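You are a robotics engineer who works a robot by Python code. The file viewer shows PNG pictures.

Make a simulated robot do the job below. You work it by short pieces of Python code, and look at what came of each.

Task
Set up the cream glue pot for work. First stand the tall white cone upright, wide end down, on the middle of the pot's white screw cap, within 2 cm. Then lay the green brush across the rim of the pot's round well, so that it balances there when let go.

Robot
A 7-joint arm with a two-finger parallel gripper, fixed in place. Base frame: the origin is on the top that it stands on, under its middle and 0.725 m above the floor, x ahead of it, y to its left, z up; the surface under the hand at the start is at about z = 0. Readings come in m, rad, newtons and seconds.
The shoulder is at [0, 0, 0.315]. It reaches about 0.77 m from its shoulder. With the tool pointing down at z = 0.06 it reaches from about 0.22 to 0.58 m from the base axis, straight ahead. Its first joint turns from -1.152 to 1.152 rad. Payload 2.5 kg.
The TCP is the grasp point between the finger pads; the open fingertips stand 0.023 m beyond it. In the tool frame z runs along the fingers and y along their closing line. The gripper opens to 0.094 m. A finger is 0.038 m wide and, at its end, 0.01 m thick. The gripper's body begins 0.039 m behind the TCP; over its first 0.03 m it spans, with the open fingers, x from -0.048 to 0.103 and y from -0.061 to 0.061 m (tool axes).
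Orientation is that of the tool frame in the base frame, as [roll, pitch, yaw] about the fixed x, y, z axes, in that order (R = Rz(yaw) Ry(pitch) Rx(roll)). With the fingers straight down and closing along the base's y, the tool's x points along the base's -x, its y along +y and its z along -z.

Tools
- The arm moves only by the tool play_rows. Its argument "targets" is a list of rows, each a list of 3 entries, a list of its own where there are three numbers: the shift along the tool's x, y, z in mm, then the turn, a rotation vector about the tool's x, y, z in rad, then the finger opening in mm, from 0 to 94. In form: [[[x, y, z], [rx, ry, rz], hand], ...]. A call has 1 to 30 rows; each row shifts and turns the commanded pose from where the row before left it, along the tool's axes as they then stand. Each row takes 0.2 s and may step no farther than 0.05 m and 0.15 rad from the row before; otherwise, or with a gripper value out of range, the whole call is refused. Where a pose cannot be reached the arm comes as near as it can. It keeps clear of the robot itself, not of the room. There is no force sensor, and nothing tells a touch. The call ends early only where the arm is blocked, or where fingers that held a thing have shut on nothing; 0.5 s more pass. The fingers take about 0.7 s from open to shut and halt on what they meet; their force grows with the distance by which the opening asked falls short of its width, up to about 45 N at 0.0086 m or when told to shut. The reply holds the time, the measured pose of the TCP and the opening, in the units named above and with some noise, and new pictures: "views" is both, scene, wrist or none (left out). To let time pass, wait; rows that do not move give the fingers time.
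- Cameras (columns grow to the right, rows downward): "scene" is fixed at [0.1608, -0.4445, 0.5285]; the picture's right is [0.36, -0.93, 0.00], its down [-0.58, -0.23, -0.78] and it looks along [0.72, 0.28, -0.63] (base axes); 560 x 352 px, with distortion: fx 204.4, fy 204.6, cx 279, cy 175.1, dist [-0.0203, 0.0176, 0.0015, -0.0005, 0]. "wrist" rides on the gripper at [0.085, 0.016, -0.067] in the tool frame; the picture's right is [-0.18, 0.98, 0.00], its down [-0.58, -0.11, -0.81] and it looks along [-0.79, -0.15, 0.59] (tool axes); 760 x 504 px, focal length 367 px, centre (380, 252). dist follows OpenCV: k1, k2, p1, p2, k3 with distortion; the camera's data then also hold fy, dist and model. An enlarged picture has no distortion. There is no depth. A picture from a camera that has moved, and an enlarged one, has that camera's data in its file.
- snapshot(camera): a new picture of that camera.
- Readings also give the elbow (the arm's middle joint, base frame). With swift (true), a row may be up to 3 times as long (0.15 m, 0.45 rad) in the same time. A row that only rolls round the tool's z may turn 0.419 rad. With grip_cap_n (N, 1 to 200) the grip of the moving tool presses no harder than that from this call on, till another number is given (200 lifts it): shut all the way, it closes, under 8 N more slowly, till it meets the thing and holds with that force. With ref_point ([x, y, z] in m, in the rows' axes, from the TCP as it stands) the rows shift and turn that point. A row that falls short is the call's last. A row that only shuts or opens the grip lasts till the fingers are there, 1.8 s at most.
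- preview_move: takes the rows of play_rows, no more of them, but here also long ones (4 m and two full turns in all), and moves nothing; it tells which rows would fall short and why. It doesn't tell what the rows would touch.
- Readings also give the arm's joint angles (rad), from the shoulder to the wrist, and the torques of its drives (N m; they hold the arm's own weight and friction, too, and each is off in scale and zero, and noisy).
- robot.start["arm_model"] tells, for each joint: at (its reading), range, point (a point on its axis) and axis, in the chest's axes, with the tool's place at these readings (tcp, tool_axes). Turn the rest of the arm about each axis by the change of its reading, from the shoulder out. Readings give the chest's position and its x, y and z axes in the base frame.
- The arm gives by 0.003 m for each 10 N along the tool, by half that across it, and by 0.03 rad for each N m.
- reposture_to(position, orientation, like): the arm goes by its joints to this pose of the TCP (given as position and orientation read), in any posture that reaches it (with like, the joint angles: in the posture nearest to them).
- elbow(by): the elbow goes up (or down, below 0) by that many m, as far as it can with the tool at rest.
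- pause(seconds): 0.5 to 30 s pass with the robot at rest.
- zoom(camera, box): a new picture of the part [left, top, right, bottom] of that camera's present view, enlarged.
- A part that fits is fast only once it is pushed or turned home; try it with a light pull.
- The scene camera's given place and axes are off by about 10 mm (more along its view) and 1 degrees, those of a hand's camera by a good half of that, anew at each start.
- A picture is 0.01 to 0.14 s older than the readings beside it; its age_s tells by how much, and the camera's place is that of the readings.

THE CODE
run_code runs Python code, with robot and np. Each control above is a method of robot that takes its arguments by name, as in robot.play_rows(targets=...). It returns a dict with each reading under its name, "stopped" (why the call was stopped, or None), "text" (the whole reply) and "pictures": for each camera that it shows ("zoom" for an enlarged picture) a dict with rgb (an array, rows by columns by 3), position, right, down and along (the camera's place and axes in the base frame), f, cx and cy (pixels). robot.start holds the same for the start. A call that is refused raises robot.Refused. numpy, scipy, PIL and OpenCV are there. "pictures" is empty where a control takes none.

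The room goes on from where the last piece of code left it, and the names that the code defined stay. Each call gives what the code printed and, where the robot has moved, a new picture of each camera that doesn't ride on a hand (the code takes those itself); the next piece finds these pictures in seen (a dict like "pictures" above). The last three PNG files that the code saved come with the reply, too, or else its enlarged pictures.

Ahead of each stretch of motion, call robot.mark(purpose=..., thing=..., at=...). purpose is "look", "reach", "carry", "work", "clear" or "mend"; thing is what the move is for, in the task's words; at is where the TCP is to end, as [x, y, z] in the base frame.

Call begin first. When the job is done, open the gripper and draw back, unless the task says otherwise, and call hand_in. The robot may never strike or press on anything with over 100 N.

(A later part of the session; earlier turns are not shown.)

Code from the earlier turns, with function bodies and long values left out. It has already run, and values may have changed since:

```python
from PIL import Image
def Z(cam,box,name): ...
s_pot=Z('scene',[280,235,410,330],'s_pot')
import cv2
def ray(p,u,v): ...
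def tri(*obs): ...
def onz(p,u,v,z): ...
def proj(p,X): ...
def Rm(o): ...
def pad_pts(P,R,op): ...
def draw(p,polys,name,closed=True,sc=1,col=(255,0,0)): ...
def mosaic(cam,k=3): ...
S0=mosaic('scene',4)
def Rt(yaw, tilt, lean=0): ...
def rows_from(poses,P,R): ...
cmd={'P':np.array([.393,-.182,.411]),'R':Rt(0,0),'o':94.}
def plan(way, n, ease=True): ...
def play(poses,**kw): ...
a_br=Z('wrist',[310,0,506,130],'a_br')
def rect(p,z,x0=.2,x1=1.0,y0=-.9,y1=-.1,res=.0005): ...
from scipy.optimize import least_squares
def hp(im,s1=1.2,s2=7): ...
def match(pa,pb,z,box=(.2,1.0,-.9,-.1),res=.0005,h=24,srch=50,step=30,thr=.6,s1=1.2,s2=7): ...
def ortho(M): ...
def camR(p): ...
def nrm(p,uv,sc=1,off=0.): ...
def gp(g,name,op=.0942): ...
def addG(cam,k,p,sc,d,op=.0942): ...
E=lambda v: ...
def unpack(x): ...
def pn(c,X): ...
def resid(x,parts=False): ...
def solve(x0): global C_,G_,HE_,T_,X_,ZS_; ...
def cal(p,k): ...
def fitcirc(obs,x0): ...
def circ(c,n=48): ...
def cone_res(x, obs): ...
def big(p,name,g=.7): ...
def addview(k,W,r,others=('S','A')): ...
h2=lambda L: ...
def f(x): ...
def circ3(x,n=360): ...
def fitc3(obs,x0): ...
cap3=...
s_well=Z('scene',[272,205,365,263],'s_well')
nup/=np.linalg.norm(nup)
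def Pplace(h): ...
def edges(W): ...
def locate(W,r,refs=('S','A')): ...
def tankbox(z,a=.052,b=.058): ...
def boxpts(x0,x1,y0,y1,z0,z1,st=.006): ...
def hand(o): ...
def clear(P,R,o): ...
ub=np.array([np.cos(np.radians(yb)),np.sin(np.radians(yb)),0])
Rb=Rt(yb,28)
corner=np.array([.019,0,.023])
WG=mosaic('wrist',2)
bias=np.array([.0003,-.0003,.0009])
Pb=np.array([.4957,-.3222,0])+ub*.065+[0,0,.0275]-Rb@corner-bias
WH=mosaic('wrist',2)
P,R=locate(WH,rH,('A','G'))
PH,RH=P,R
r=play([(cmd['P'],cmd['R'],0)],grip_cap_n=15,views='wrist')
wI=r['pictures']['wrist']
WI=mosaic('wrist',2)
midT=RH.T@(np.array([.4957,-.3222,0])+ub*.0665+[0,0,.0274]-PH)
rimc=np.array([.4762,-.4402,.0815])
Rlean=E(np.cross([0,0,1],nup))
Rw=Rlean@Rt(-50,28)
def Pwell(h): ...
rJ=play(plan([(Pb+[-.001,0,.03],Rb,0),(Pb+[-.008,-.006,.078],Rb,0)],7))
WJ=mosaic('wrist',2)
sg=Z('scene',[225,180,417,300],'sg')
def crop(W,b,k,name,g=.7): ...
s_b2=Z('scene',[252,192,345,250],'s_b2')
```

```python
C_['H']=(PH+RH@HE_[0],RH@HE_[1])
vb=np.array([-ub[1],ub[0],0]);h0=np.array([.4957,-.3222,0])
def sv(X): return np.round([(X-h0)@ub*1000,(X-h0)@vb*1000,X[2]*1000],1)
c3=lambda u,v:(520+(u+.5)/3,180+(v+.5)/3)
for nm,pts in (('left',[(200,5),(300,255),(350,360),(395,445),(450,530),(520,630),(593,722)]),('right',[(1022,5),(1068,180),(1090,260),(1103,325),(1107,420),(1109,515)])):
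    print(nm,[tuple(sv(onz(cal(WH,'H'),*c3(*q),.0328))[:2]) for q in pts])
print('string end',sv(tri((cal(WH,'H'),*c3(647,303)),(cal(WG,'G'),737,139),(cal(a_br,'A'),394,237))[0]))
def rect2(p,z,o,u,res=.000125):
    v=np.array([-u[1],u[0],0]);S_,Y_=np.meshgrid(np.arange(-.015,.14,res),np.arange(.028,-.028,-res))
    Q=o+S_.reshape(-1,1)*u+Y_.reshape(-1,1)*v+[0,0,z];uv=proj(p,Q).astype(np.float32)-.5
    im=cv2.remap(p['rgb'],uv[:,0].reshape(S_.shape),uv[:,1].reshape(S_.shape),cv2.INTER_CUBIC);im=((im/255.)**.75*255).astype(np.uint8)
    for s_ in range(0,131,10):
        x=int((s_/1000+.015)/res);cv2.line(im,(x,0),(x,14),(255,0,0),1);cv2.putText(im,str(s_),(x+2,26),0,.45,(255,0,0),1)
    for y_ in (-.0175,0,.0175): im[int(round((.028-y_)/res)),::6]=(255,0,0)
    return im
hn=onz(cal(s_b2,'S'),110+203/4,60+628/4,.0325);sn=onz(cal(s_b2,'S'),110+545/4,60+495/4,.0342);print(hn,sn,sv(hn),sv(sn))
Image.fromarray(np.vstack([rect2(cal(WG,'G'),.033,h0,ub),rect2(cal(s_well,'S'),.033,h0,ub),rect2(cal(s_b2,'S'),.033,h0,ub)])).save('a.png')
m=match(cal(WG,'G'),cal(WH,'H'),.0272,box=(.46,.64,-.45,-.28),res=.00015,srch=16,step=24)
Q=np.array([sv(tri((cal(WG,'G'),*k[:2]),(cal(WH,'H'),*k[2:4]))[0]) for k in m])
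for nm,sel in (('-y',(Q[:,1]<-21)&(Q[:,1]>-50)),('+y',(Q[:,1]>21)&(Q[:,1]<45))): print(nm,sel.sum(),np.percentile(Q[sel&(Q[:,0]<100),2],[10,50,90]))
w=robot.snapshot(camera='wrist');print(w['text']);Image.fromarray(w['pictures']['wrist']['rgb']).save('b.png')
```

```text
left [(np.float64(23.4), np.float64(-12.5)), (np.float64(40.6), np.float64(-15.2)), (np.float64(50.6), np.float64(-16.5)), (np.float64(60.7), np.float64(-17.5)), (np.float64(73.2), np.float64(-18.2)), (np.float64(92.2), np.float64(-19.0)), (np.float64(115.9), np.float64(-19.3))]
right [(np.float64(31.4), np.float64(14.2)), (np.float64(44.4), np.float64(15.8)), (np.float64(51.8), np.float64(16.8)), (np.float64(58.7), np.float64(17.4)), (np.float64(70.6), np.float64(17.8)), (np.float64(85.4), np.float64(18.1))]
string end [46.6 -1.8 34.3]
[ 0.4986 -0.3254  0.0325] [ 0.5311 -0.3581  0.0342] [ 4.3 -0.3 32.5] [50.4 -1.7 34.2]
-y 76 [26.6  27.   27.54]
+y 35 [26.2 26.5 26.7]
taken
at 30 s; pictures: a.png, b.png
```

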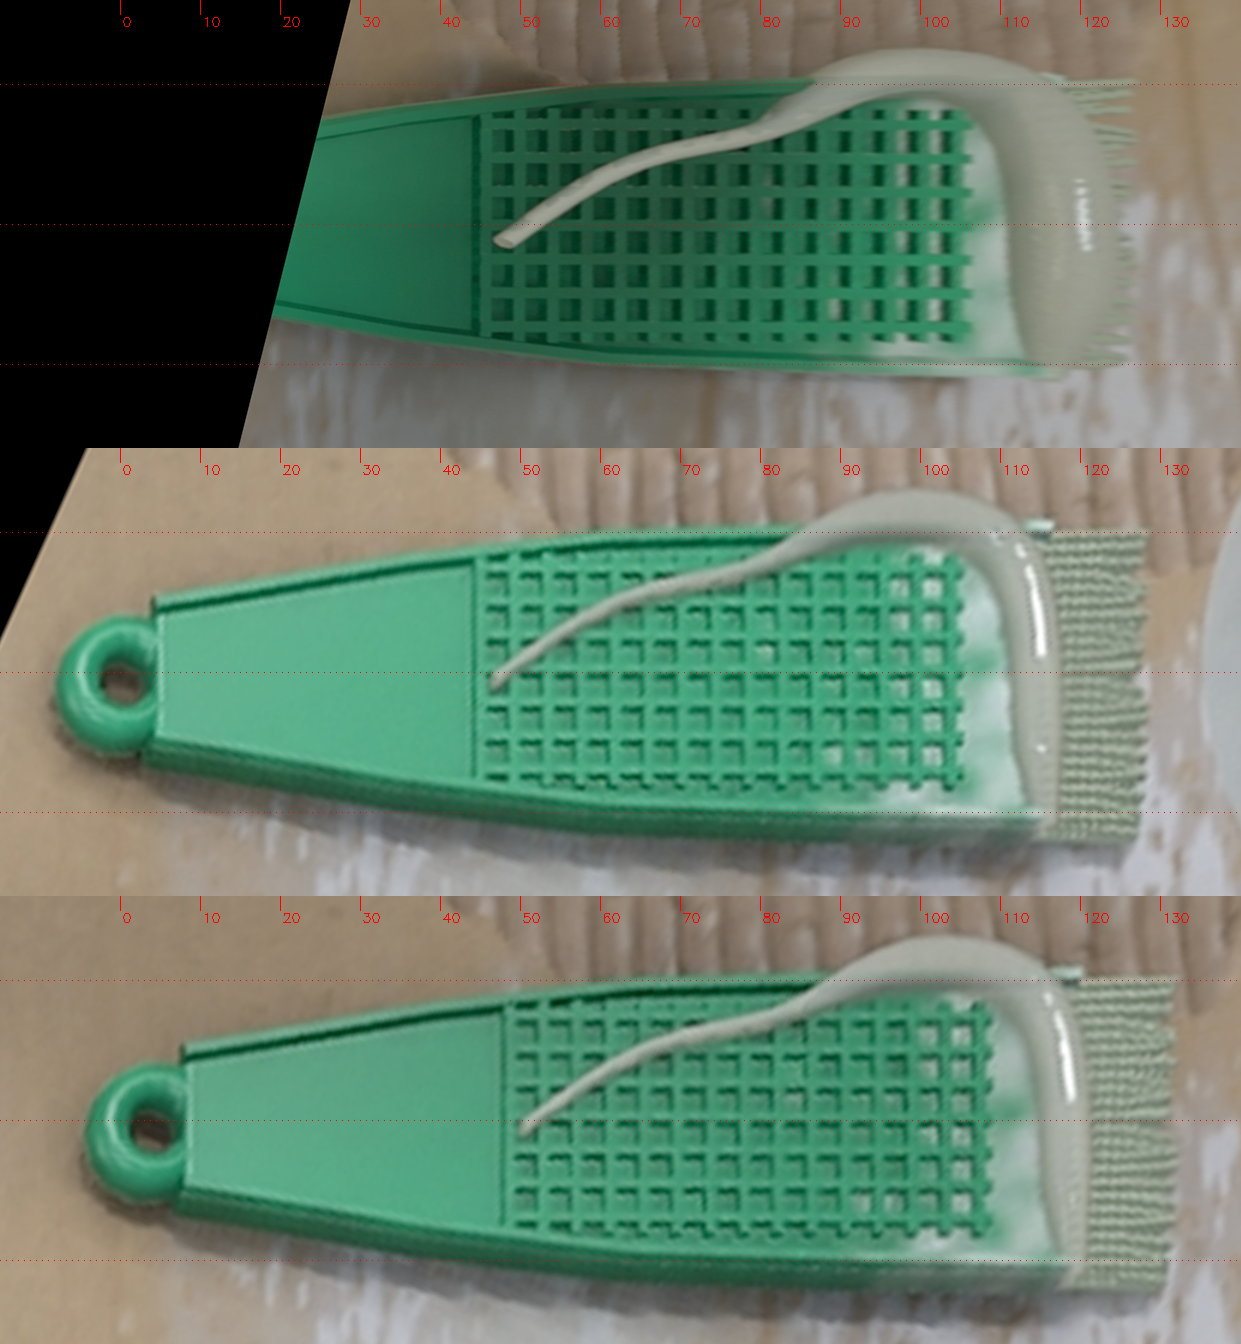

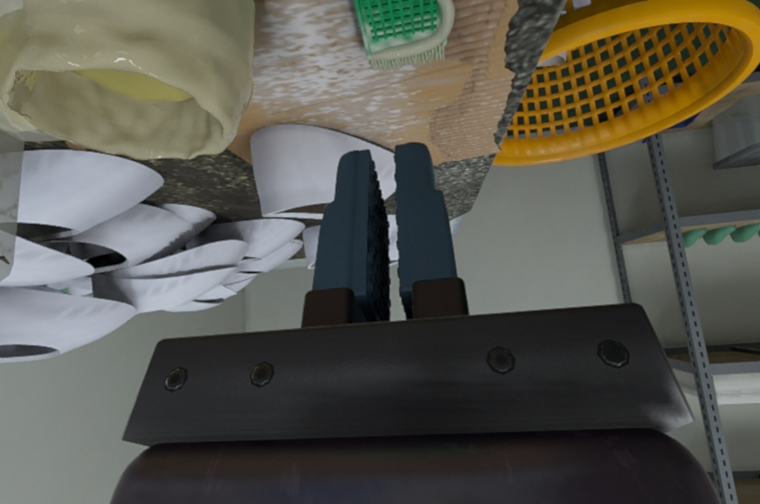

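```python
g1=cv2.cvtColor(WH['rgb'],cv2.COLOR_RGB2GRAY);g2=cv2.cvtColor(WI['rgb'],cv2.COLOR_RGB2GRAY)
def trk(A,B,u,v,h=10,s=28):
    a,b=hp(A,1,5),hp(B,1,5);v0=max(v-h-s,0)
    c=cv2.matchTemplate(b[v0:v+h+s+1,u-h-s:u+h+s+1],a[v-h:v+h+1,u-h:u+h+1],cv2.TM_CCOEFF_NORMED);_,m,_,(x,y)=cv2.minMaxLoc(c[1:-1,1:-1]);x+=1;y+=1
    dx=.5*(c[y,x-1]-c[y,x+1])/(c[y,x-1]-2*m+c[y,x+1]);dy=.5*(c[y-1,x]-c[y+1,x])/(c[y-1,x]-2*m+c[y+1,x])
    return np.array([x+dx-s,y+dy+v0+h-v,m])
for q in [(200,150),(400,200),(480,110),(1100,100),(1020,180),(1300,200),(1200,280),(1330,390),(790,495),(1430,510)]: print('bg',q,trk(WH['rgb'],WI['rgb'],*q,h=20,s=8))
bp=[(545,25,28),(648,278,9),(852,247,9),(736,281,12),(780,268,7),(700,300,7),(820,320,7),(770,350,5),(740,395,5),(840,385,5),(722,414,6)]
D=[trk(WH['rgb'],WI['rgb'],u,v,s=s) for u,v,s in bp]
for q,d in zip(bp,D): print('br',q,d)
Xb=np.array([onz(cal(WH,'H'),u,v,.033) for u,v,_ in bp]);cc=h0+ub*.068+[0,0,.033];Bx=np.stack([ub,vb,[0,0,1]],1)
def f(x): return (proj(cal(WH,'H'),(Xb-cc)@E(Bx@x[3:]).T+cc+Bx@x[:3])-proj(cal(WH,'H'),Xb)-np.array(D)[:,:2]).ravel()
s=least_squares(f,np.zeros(6),x_scale=[.001]*3+[.02]*3,loss='cauchy',f_scale=.5);print(s.x[:3]*1000,np.degrees(s.x[3:]),s.fun.round(1))
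```

```text
bg (200, 150) [-2.6448  0.7747  0.9783]
bg (400, 200) [-1.9499  0.6976  0.9684]
bg (480, 110) [-2.7944  1.2126  0.6327]
bg (1100, 100) [-0.4883  0.779   0.9351]
bg (1020, 180) [-1.2706  0.7719  0.9571]
bg (1300, 200) [-0.1935  0.0755  0.9938]
bg (1200, 280) [-0.2101  0.019   0.9943]
bg (1330, 390) [-0.143   0.1371  0.9956]
bg (790, 495) [-0.6257 -0.0054  0.998 ]
bg (1430, 510) [-0.0701  0.0179  0.9979]
br (545, 25, 28) [-6.6512 10.672   0.9686]
br (648, 278, 9) [-3.4592  4.2467  0.9568]
br (852, 247, 9) [-5.1361  5.0601  0.9727]
br (736, 281, 12) [-4.1938  4.3188  0.9905]
br (780, 268, 7) [-4.5771  4.8466  0.9708]
br (700, 300, 7) [-3.2319  3.6701  0.9677]
br (820, 320, 7) [-3.1935  4.0589  0.9963]
br (770, 350, 5) [-2.6273  2.9548  0.9779]
br (740, 395, 5) [-1.4803  2.1059  0.9726]
br (840, 385, 5) [-1.789   2.3574  0.9627]
br (722, 414, 6) [-0.9131  1.7573  0.9808]
[ 0.6396 -0.5768  0.2213] [ 0.3306 -0.0556  0.2452] [-0.1  0.1  0.1 -0.2  0.   0.1  0.3 -0.1  0.2 -0.2 -0.   0.1 -0.2 -0.4  0.1  0.1 -0.   0.1 -0.1  0.3 -0.1  0. ]
at 30 s; pictures: none, as the robot has not moved
```

```python
cmd.update(P=np.array([.539,-.3771,.1345]),R=Rm(rJ['orientation']),o=54)
h1=h0+ub*.0036+vb*(-.0003)
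Pb2=h1+ub*.050+[0,0,.0271]-Rb@corner-np.array([0,-.0006,.0009]);print(Pb2,clear(Pb2,Rb,54))
robot.mark(purpose='mend',thing='green brush',at=Pb2.tolist())
rK=play(plan([(Pb2+[0,0,.03],Rb,54),(Pb2,Rb,54)],8))
WK=mosaic('wrist',2)
PK,RK=locate(WK,rK,('A','G'));C_['K']=C_['t'];print('corners',sv(PK+RK@(corner+[0,.027,0])),sv(PK+RK@(corner-[0,.027,0])))
Image.fromarray(((WK['rgb']/255.)**.7*255).astype(np.uint8)).save('WK.png')
```

```text
[ 0.5387 -0.3628  0.0554] {'cone': 134, 'cap': 119, 'well': 15, 'tank': 96, 'table': -1}
t: 31.5
position: [0.5396, -0.3631, 0.0574]
orientation: [3.141, 0.485, 2.382]
opening: 0.0539
joint angles: [0.496, 1.408, -0.211, 0.71, 0.152, 0.559, 0.169]
joint torques: [1.1, -11.39, -0.22, -3.85, -0.1, -0.74, -0.03]
elbow: [0.2625, -0.1509, 0.3356]
joints allow a turn about the tool's z of: [3.142, -3.491]
chest position: [0.0001, 0.0004, 0.3148]
chest axes: [[1.0, 0.0, 0.0001], [0.0, 1.0, 0.0], [-0.0001, 0.0, 1.0]]
stopped None err mm [ 0.9 -0.3  2. ] rot err [ 0.0029  0.0023 -0.0001]
pos sd [0. 0. 0.] axis sd [0. 0. 0.]
located 116 [ 0.5397 -0.3633  0.0568] minus cmd mm [ 1.  -0.5  1.4] med 0.27
corners [54.1 27.5 27.6] [ 54.1 -26.5  27.6]
at 32 s; pictures: scene, WK.png
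```

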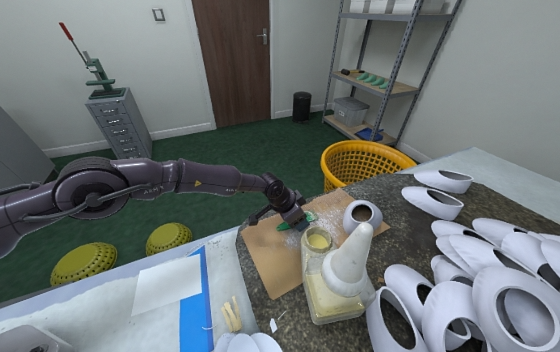

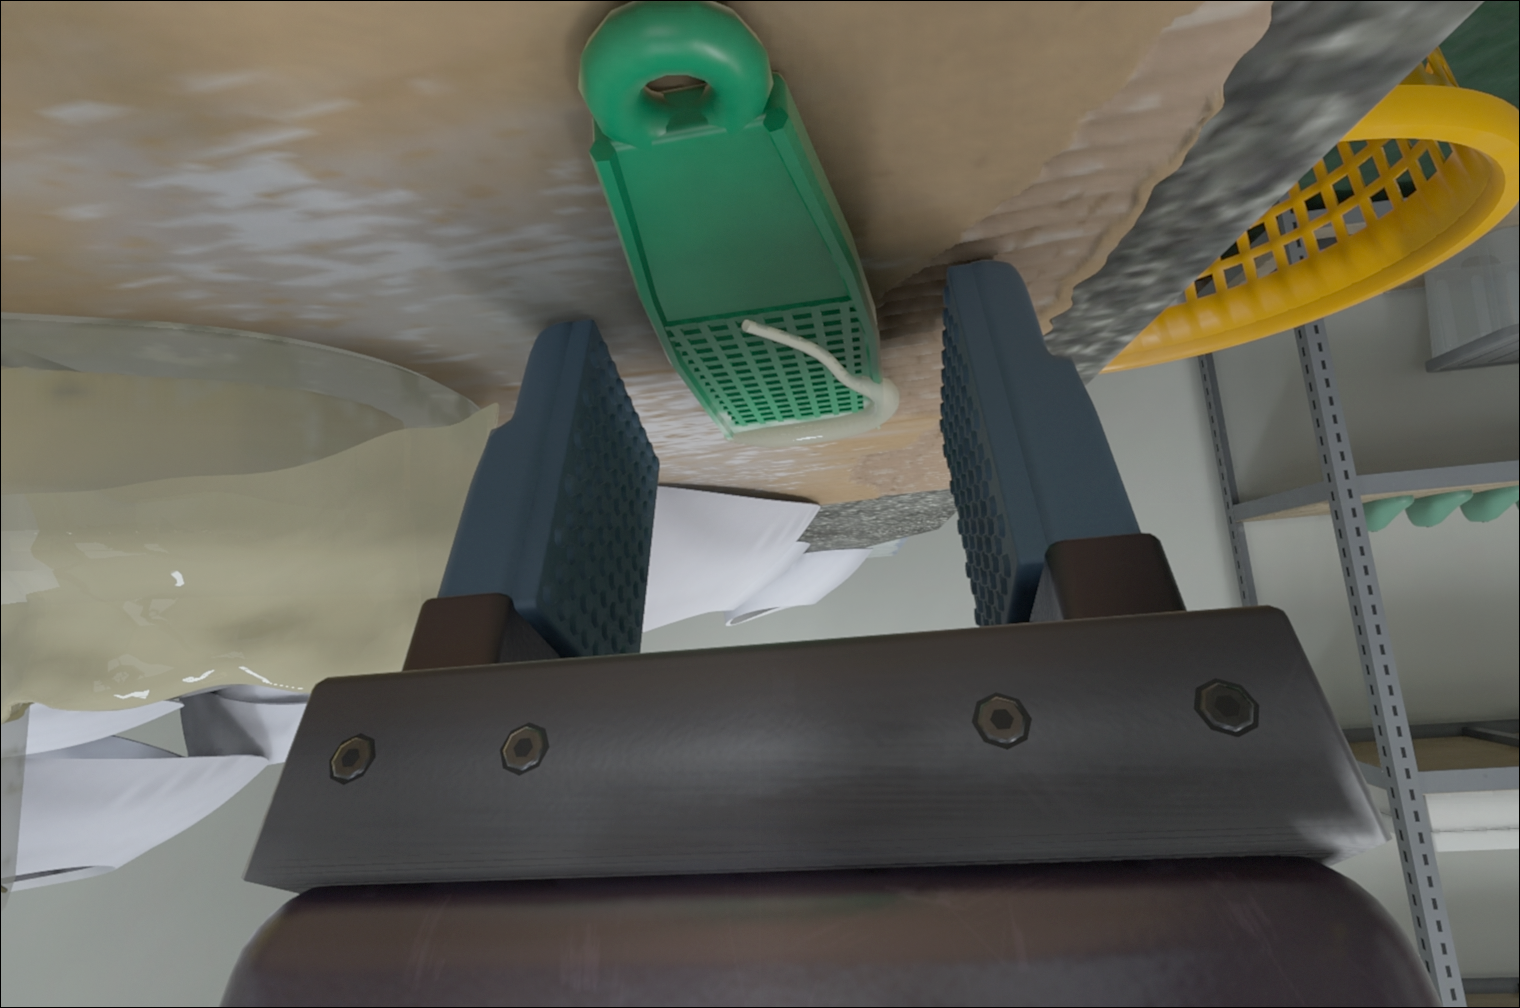

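```python
r=play([(cmd['P'],cmd['R'],0)],grip_cap_n=25,views='wrist');wL0=r['pictures']['wrist']
rL=play([(Pb2+[0,0,z],Rb,0) for z in (.002,.005,.009,.012)],views='wrist');wL1=rL['pictures']['wrist']
WL=mosaic('wrist',2)
Image.fromarray(((np.hstack([wL0['rgb'],wL1['rgb']])/255.)**.7*255).astype(np.uint8)).save('a.png')
Image.fromarray(((WL['rgb']/255.)**.7*255).astype(np.uint8)).save('WL.png')
```

```text
t: 32.9
position: [0.5397, -0.3632, 0.0574]
orientation: [-3.141, 0.491, 2.384]
opening: 0.0338
joint angles: [0.494, 1.405, -0.211, 0.717, 0.15, 0.548, 0.169]
joint torques: [0.14, -12.39, -0.2, -2.95, -0.05, -0.24, 0.02]
elbow: [0.2609, -0.1487, 0.3384]
joints allow a turn about the tool's z of: [3.142, -3.491]
chest position: [0.0001, 0.0004, 0.3148]
chest axes: [[1.0, 0.0, 0.0001], [0.0, 1.0, 0.0], [-0.0001, 0.0, 1.0]]
stopped None err mm [ 1.  -0.4  2. ] rot err [-0.002  -0.0013  0.0013]
t: 33.9
position: [0.5395, -0.3628, 0.0678]
orientation: [3.141, 0.488, 2.384]
opening: 0.0338
joint angles: [0.492, 1.377, -0.211, 0.738, 0.15, 0.557, 0.166]
joint torques: [0.6, -15.08, -0.46, -4.52, -0.12, -0.46, -0.07]
elbow: [0.2597, -0.1465, 0.3456]
joints allow a turn about the tool's z of: [3.142, -3.665]
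chest position: [0.0001, 0.0004, 0.3148]
chest axes: [[1.0, 0.0, 0.0], [0.0, 1.0, 0.0], [0.0, 0.0, 1.0]]
stopped None err mm [0.8 0.  0.4] rot err [0.0009 0.0001 0.0019]
pos sd [0. 0. 0.] axis sd [0. 0. 0.]
at 34 s; pictures: scene, a.png, WL.png
```

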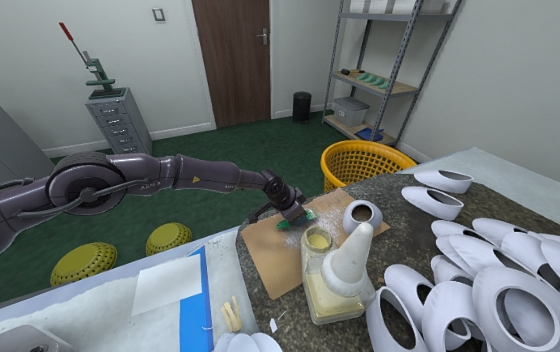

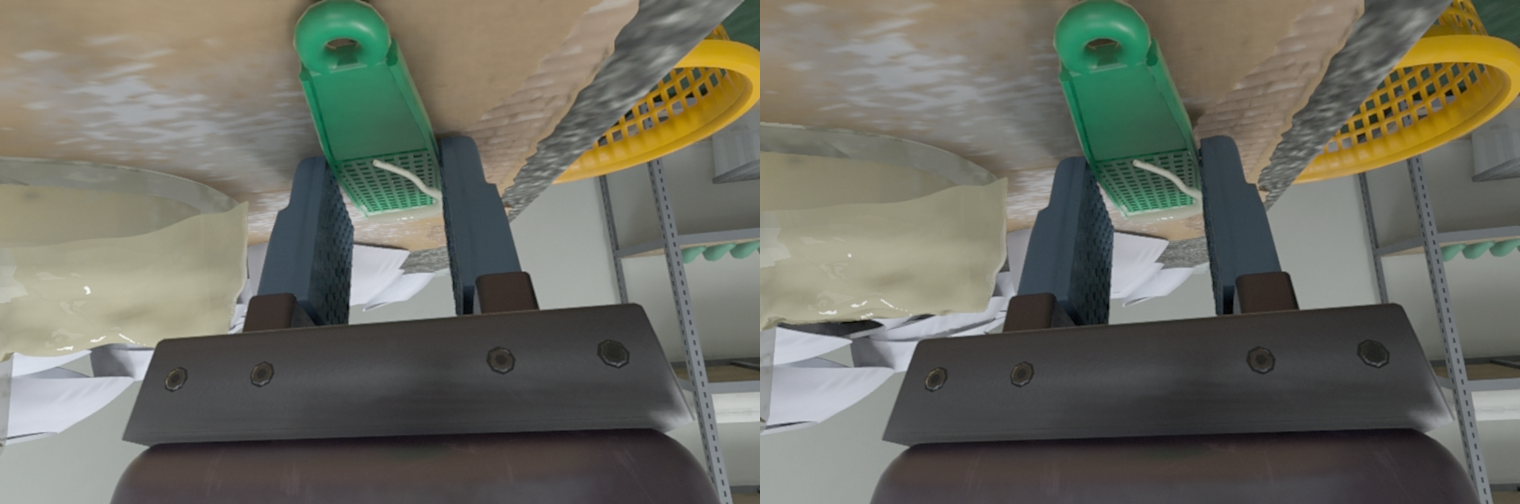

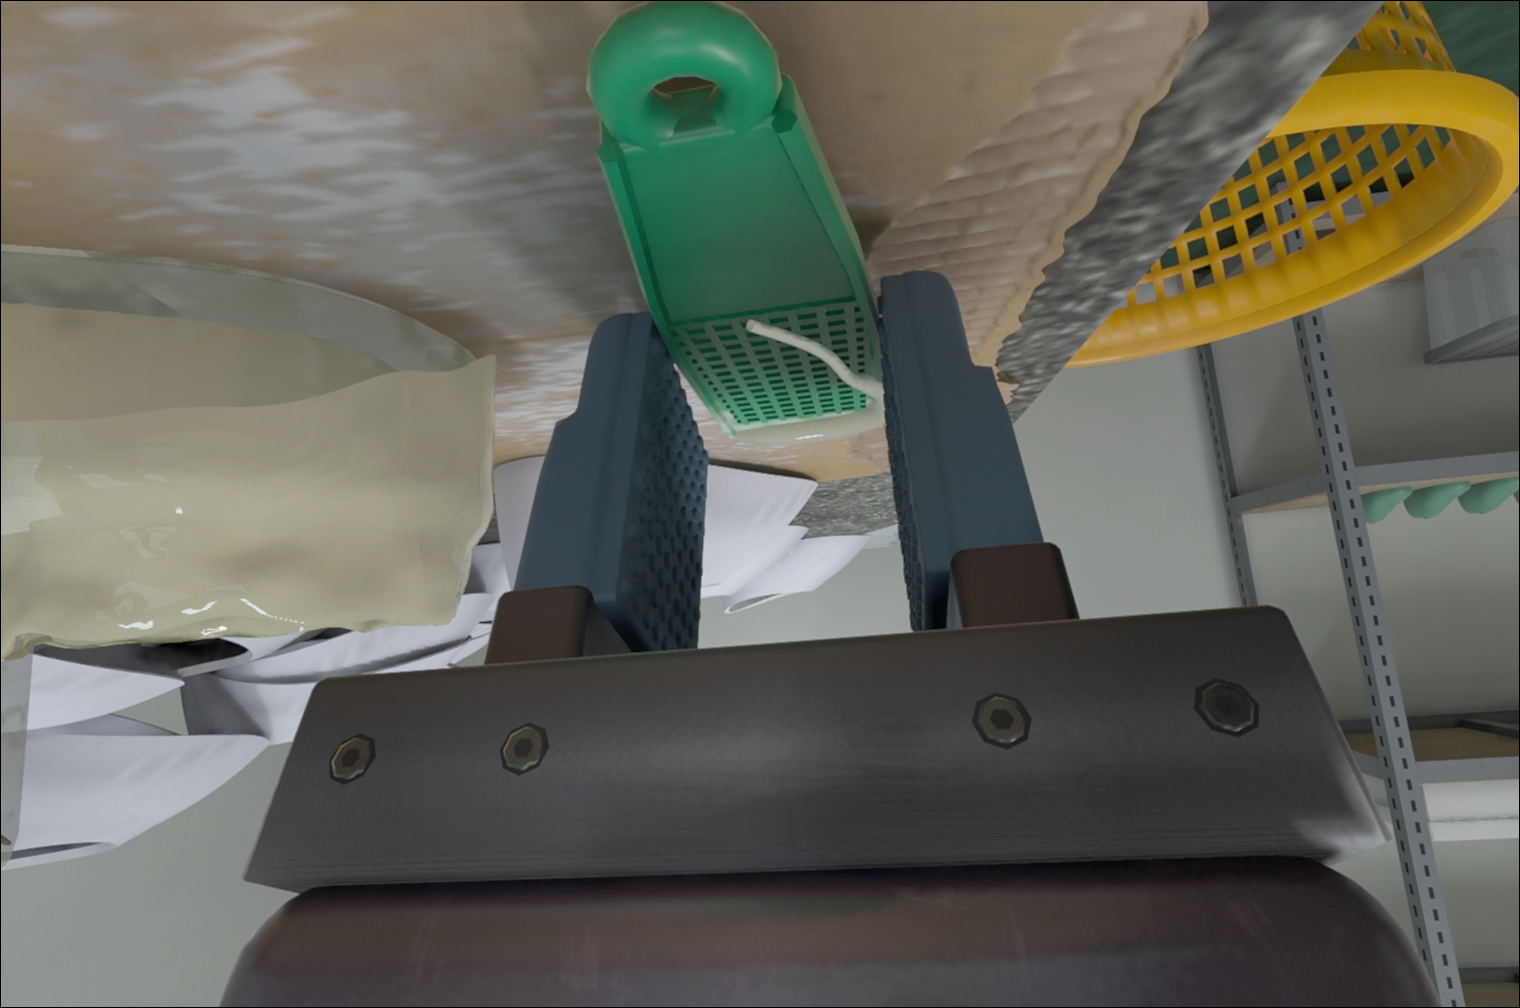

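```python
midT=RK.T@(h1+ub*.061+[0,0,.0274]-PK);midT[1]=0;print(midT)
bias=np.array([.0004,-.0003,.0007])
Rw=Rlean@Rt(-56,28)
print(Pwell(0),clear(Pwell(0),Rw,46))
print(robot.preview_move(targets=rows_from([(Pwell(.02),Rw,0),(Pwell(0),Rw,0)],cmd['P'],cmd['R']))['text'])
robot.mark(purpose='carry',thing='green brush',at=Pwell(0).tolist())
rM=play(plan([(Pb2+[-.001,-.001,.045],Rb,0),(Pb2+[-.007,-.009,.078],Rt(-45,28),0)],7),views='wrist');wM=rM['pictures']['wrist']
Image.fromarray(((np.hstack([wL1['rgb'],wM['rgb']])/255.)**.7*255).astype(np.uint8)).save('a.png')
```

```text
[0.0098 0.     0.0281]
[ 0.4726 -0.4365  0.1102] {'cone': 36, 'cap': 22, 'well': 0, 'tank': 10, 'table': 53}
every row is in reach
t: 35.6
position: [0.533, -0.3738, 0.1332]
orientation: [3.141, 0.489, 2.357]
opening: 0.0338
joint angles: [0.499, 1.22, -0.218, 0.827, 0.147, 0.628, 0.161]
joint torques: [0.77, -14.57, -0.61, -4.83, -0.11, -0.47, 0.01]
elbow: [0.2502, -0.146, 0.3909]
joints allow a turn about the tool's z of: [3.142, -3.491]
chest position: [0.0001, 0.0004, 0.3148]
chest axes: [[1.0, 0.0, 0.0], [0.0, 1.0, 0.0], [0.0, 0.0, 1.0]]
stopped None err mm [ 1.3 -2.  -0.2] rot err [ 0.0002 -0.0006  0.0011]
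at 36 s; pictures: scene, a.png
```

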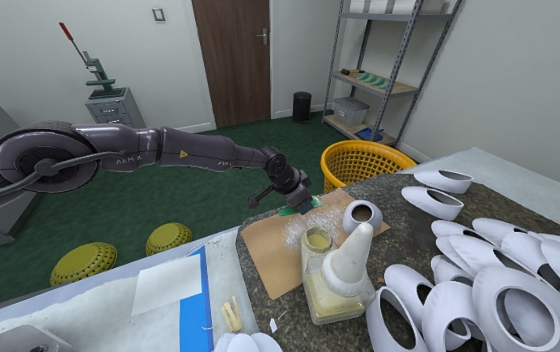

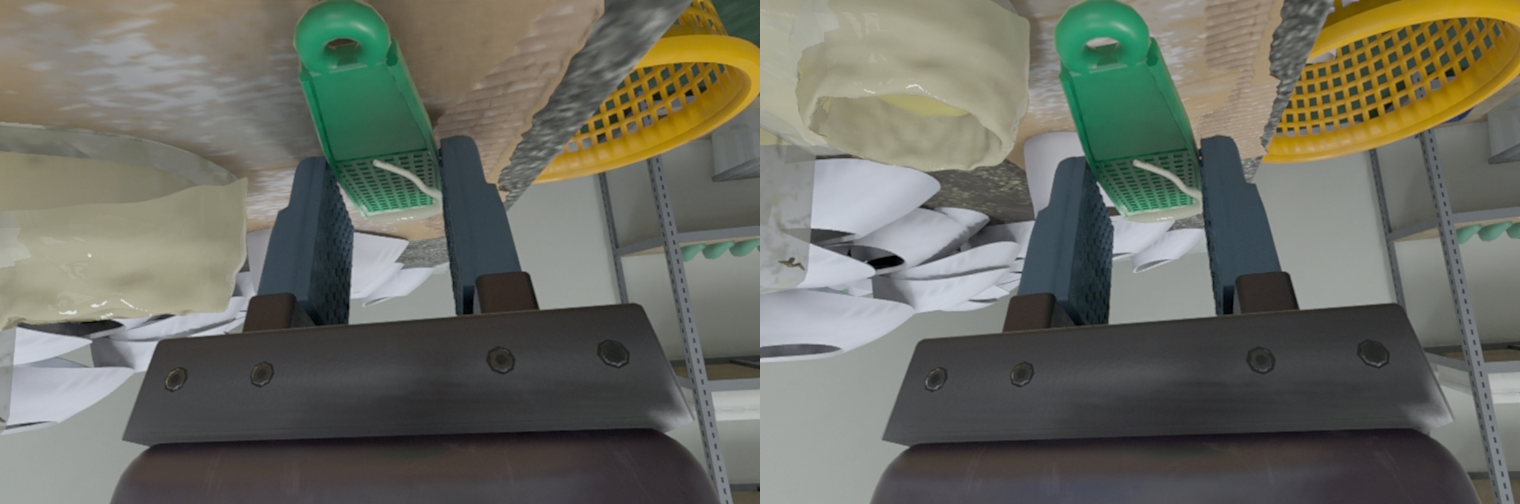

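```python
ps=plan([(Pwell(.019)+[.006,.006,0],Rw,0),(Pwell(.009),Rw,0)],9)+[(Pwell(h),Rw,0) for h in (.005,.002,.0003)]
print([min(v for k,v in clear(p_,r_,34).items() if k!='well') for p_,r_,_ in ps])
rN=play(ps)
WN=mosaic('wrist',2);Image.fromarray(((WN['rgb']/255.)**.8*255).astype(np.uint8)).save('WN.png')
for q in [(610,152),(753,327),(800,402)]: print(trk(WL['rgb'],WN['rgb'],*q,s=8))
PN,RN=locate(WN,rN,('A','G'));print('brush underside',PN+RN@midT)
sn_=Z('scene',[262,195,374,265],'sn');big(sn_,'sn',.8)
```

```text
[77, 76, 66, 54, 43, 33, 25, 17, 11, 11, 11, 10]
t: 38.4
position: [0.4728, -0.4369, 0.1095]
orientation: [3.113, 0.486, 2.148]
opening: 0.0338
joint angles: [0.616, 1.246, -0.248, 0.862, 0.183, 0.574, 0.213]
joint torques: [0.8, -14.43, -0.72, -4.93, -0.12, -0.49, -0.02]
elbow: [0.2362, -0.1758, 0.3878]
joints allow a turn about the tool's z of: [3.142, -3.665]
chest position: [0.0001, 0.0004, 0.3148]
chest axes: [[1.0, 0.0, 0.0], [0.0, 1.0, 0.0], [0.0, 0.0, 1.0]]
stopped None err mm [ 0.2 -0.4 -1. ] rot err [ 0.0032  0.0024 -0.0028]
pos sd [0. 0. 0.] axis sd [0. 0. 0.]
[-1.2098  0.1706  0.5263]
[-0.0317  0.0027  0.9982]
[ 0.0146 -0.0392  0.9918]
located 241 [ 0.4728 -0.4367  0.1101] minus cmd mm [ 0.2 -0.2 -0.4] med 0.25
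brush underside [ 0.4759 -0.44    0.0807]
sn 4.98 times; it has an f, cx and cy of its own (350, 560, 3) 1017.8 84.5 -99.1
at 38 s; pictures: scene, WN.png, sn.png
```

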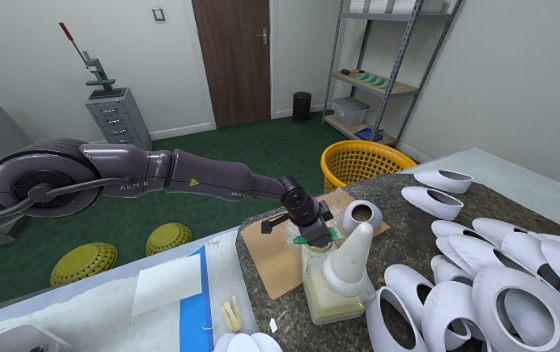

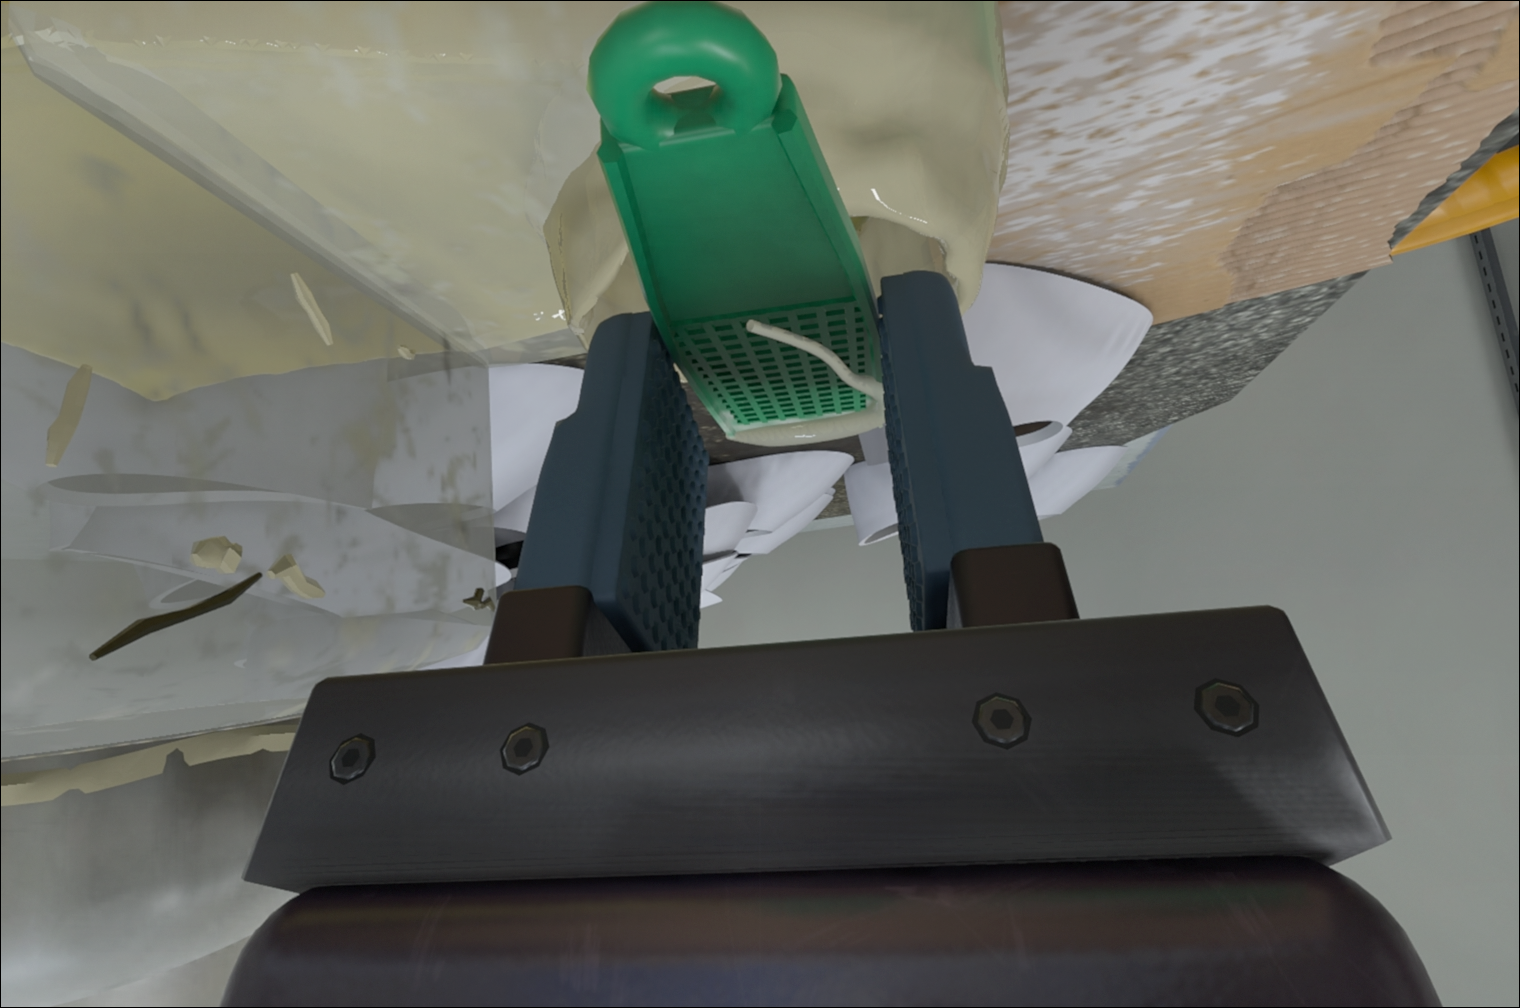

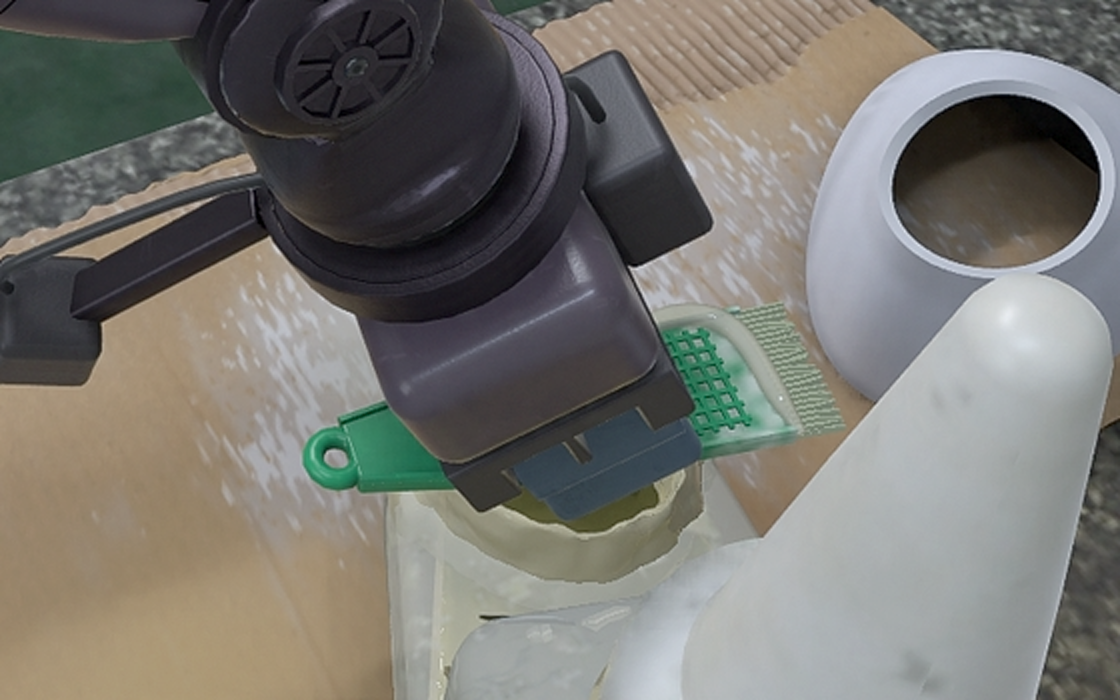

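```python
Pend=Pwell(0)+[0,0,.17]+np.array([-.015,.065,0])
robot.mark(purpose='clear',thing='green brush',at=Pend.tolist())
rO=play([(Pwell(-.0006),Rw,0),(Pwell(-.0006),Rw,0),(Pwell(-.0006),Rw,44)])
WO=mosaic('wrist',2);Image.fromarray(((WO['rgb']/255.)**.8*255).astype(np.uint8)).save('WO.png')
sn_=Z('scene',[262,195,374,265],'sn');big(sn_,'sn',.8)
```

```text
t: 39.4
position: [0.4729, -0.4367, 0.1095]
orientation: [3.116, 0.491, 2.153]
opening: 0.0441
joint angles: [0.614, 1.244, -0.25, 0.867, 0.183, 0.569, 0.213]
joint torques: [0.78, -12.35, -0.37, -3.99, -0.04, -0.28, 0.03]
elbow: [0.2355, -0.1714, 0.3876]
joints allow a turn about the tool's z of: [3.142, -3.665]
chest position: [0.0001, 0.0004, 0.3148]
chest axes: [[1.0, 0.0, 0.0], [0.0, 1.0, 0.0], [0.0, 0.0, 1.0]]
stopped None err mm [ 0.3 -0.2 -0.1] rot err [-0.0024  0.0019  0.0008]
pos sd [0. 0. 0.] axis sd [0. 0. 0.]
sn 4.98 times; it has an f, cx and cy of its own (350, 560, 3) 1017.8 84.5 -99.1
at 39 s; pictures: scene, WO.png, sn.png
```

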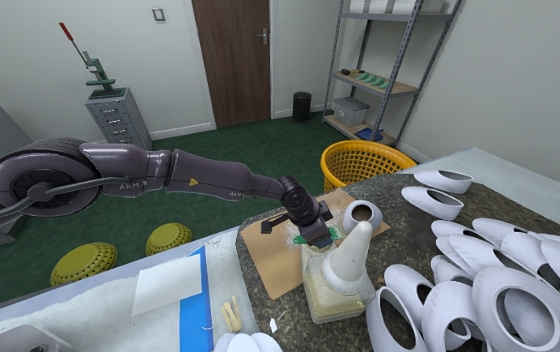

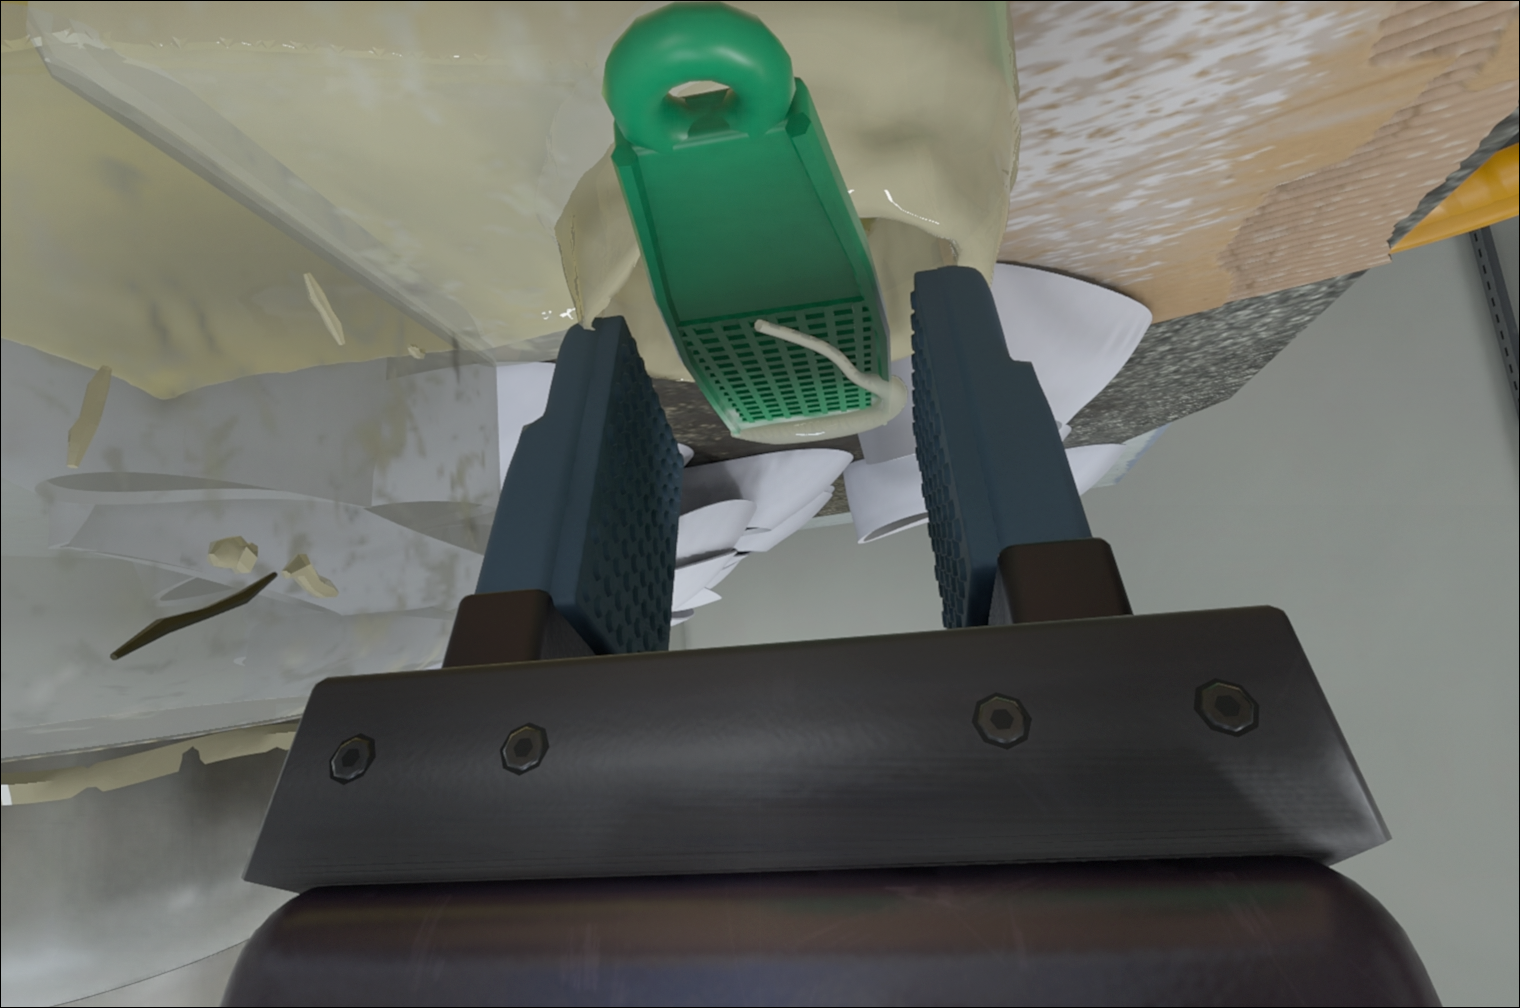

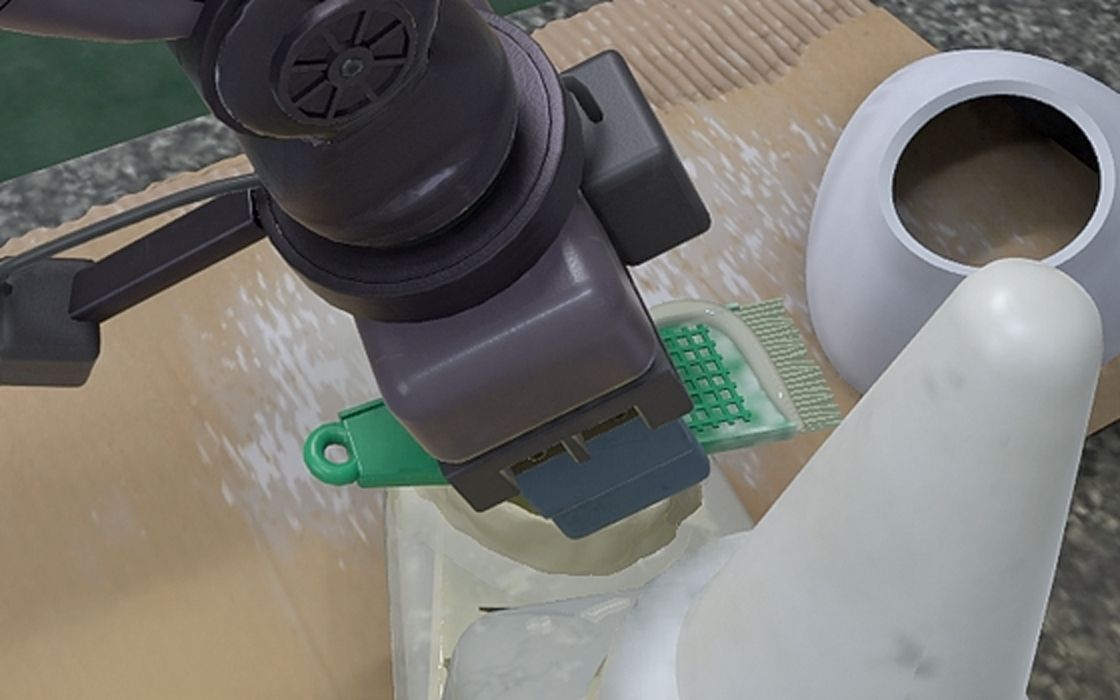

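```python
Pq=cmd['P'].copy()
ps=[(Pq+[0,0,z],Rw,44) for z in (.0015,.004,.009,.017)]
save=dict(cmd);cmd['P']=ps[-1][0]
Pend=Pq+[-.02,.085,.18]
ps+=plan([(Pq+[0,.008,.06],Rw,56),(Pend,Rt(-45,24),94)],9)
cmd.update(save)
for p_,r_,o_ in ps: print(clear(p_,r_,o_))
robot.mark(purpose='clear',thing='green brush',at=Pend.tolist())
rP=play(ps,views='wrist')
sf=Z('scene',[250,205,420,330],'sf');big(sf,'sf',.9)
sf2=Z('scene',[285,213,378,271],'sf2');big(sf2,'sf2',.9)
```

```text
{'cone': 36, 'cap': 22, 'well': 0, 'tank': 10, 'table': 54}
{'cone': 36, 'cap': 22, 'well': 1, 'tank': 11, 'table': 56}
{'cone': 36, 'cap': 22, 'well': 6, 'tank': 11, 'table': 61}
{'cone': 37, 'cap': 22, 'well': 14, 'tank': 15, 'table': 69}
{'cone': 39, 'cap': 24, 'well': 27, 'tank': 26, 'table': 82}
{'cone': 45, 'cap': 35, 'well': 47, 'tank': 27, 'table': 102}
{'cone': 52, 'cap': 37, 'well': 70, 'tank': 32, 'table': 125}
{'cone': 56, 'cap': 40, 'well': 95, 'tank': 50, 'table': 150}
{'cone': 63, 'cap': 54, 'well': 121, 'tank': 73, 'table': 175}
{'cone': 72, 'cap': 73, 'well': 144, 'tank': 94, 'table': 197}
{'cone': 81, 'cap': 91, 'well': 163, 'tank': 111, 'table': 215}
{'cone': 88, 'cap': 106, 'well': 176, 'tank': 124, 'table': 227}
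{'cone': 94, 'cap': 114, 'well': 185, 'tank': 131, 'table': 234}
t: 42.4
position: [0.4524, -0.3495, 0.2901]
orientation: [-3.137, 0.419, 2.357]
opening: 0.0939
joint angles: [0.511, 0.705, -0.218, 1.239, 0.117, 0.794, 0.072]
joint torques: [0.7, -11.63, -0.42, -5.28, -0.1, -0.37, -0.01]
elbow: [0.1824, -0.1103, 0.5271]
joints allow a turn about the tool's z of: [3.316, -3.491]
chest position: [0.0001, 0.0004, 0.3148]
chest axes: [[1.0, 0.0, 0.0], [0.0, 1.0, 0.0], [0.0, 0.0, 1.0]]
stopped None err mm [-0.2  2.   0.5] rot err [-0.0031  0.0029 -0.0011]
sf 2.79 times; it has an f, cx and cy of its own (350, 560, 3) 571.0 122.2 -83.4
sf2 5.99 times; it has an f, cx and cy of its own (350, 560, 3) 1224.9 -36.1 -226.6
at 42 s; pictures: scene, sf.png, sf2.png
```

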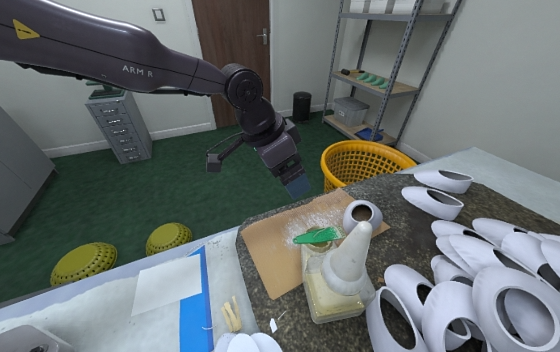

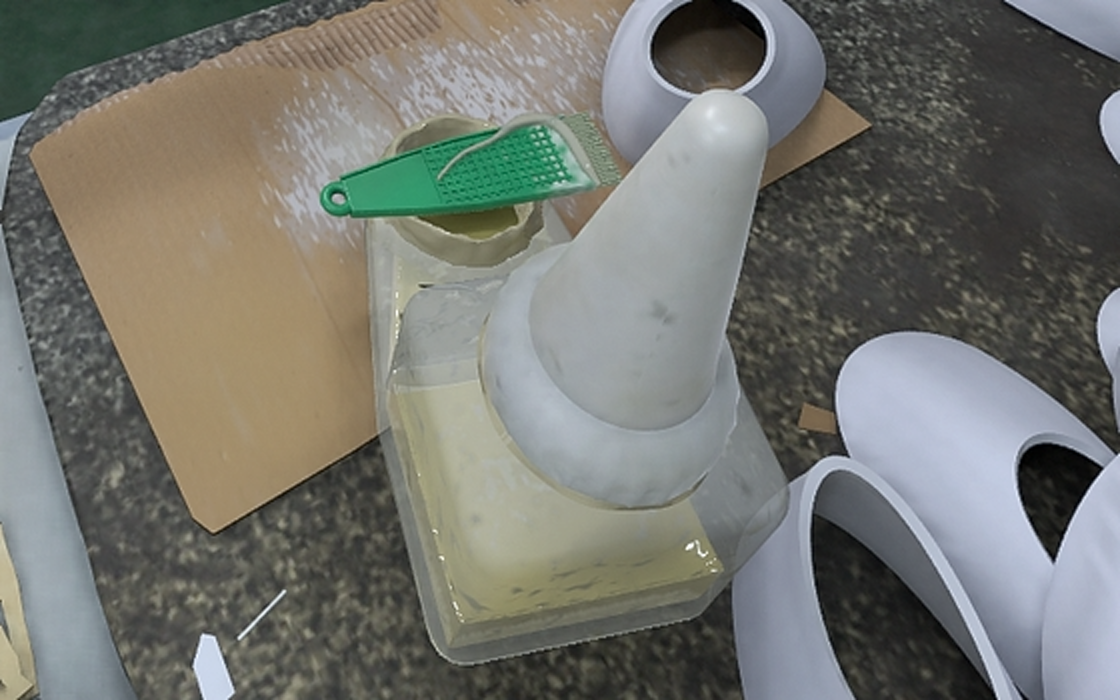

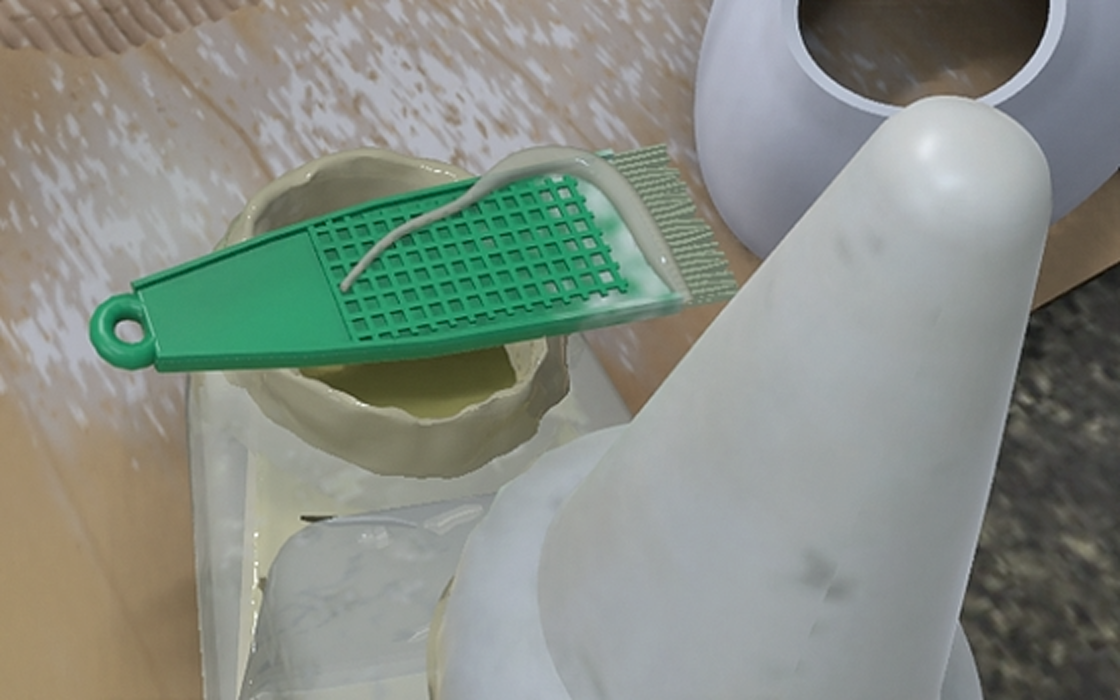

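```python
p=cal(sf,'S')
def circ_at(p,pts,z):
    Q=np.array([onz(p,u,v,z) for u,v in pts])[:,:2]
    s=least_squares(lambda x:np.linalg.norm(Q-x[:2],axis=1)-x[2],[.373,-.5,.03]);return s.x
print('cone base',circ_at(p,h2([(530,315),(540,360),(572,400),(615,424),(660,429),(695,413)]),.1695))
print('cap skirt now',circ_at(p,h2([(485,345),(490,400),(530,462),(590,498),(650,506),(695,488)]),.14))
print('cap skirt at start',circ_at(cal(s_pot,'S'),[(194,115),(198,155),(222,195),(262,220),(305,226),(332,216)],.14),'cap top at start',cap3[:3])
print('tip',onz(p,730/2,127/2,.2803))
S1=mosaic('scene',2);a=cv2.resize(S0['rgb'],S1['rgb'].shape[1::-1],interpolation=cv2.INTER_AREA).astype(np.float32);b=S1['rgb'].astype(np.float32);b*=np.median(a[400:]/(b[400:]+1))
Image.fromarray(np.clip(np.abs(cv2.GaussianBlur(a-b,(0,0),1))*3,0,255).astype(np.uint8)).save('diff.png')
```

```text
cone base [ 0.3743 -0.5012  0.0291]
cap skirt now [ 0.3744 -0.5014  0.0399]
cap skirt at start [ 0.3736 -0.5018  0.0405] cap top at start [ 0.373  -0.5019  0.1788]
tip [ 0.3749 -0.5043  0.2803]
pos sd [0. 0. 0.] axis sd [0. 0. 0.]
at 42 s; pictures: diff.png
```

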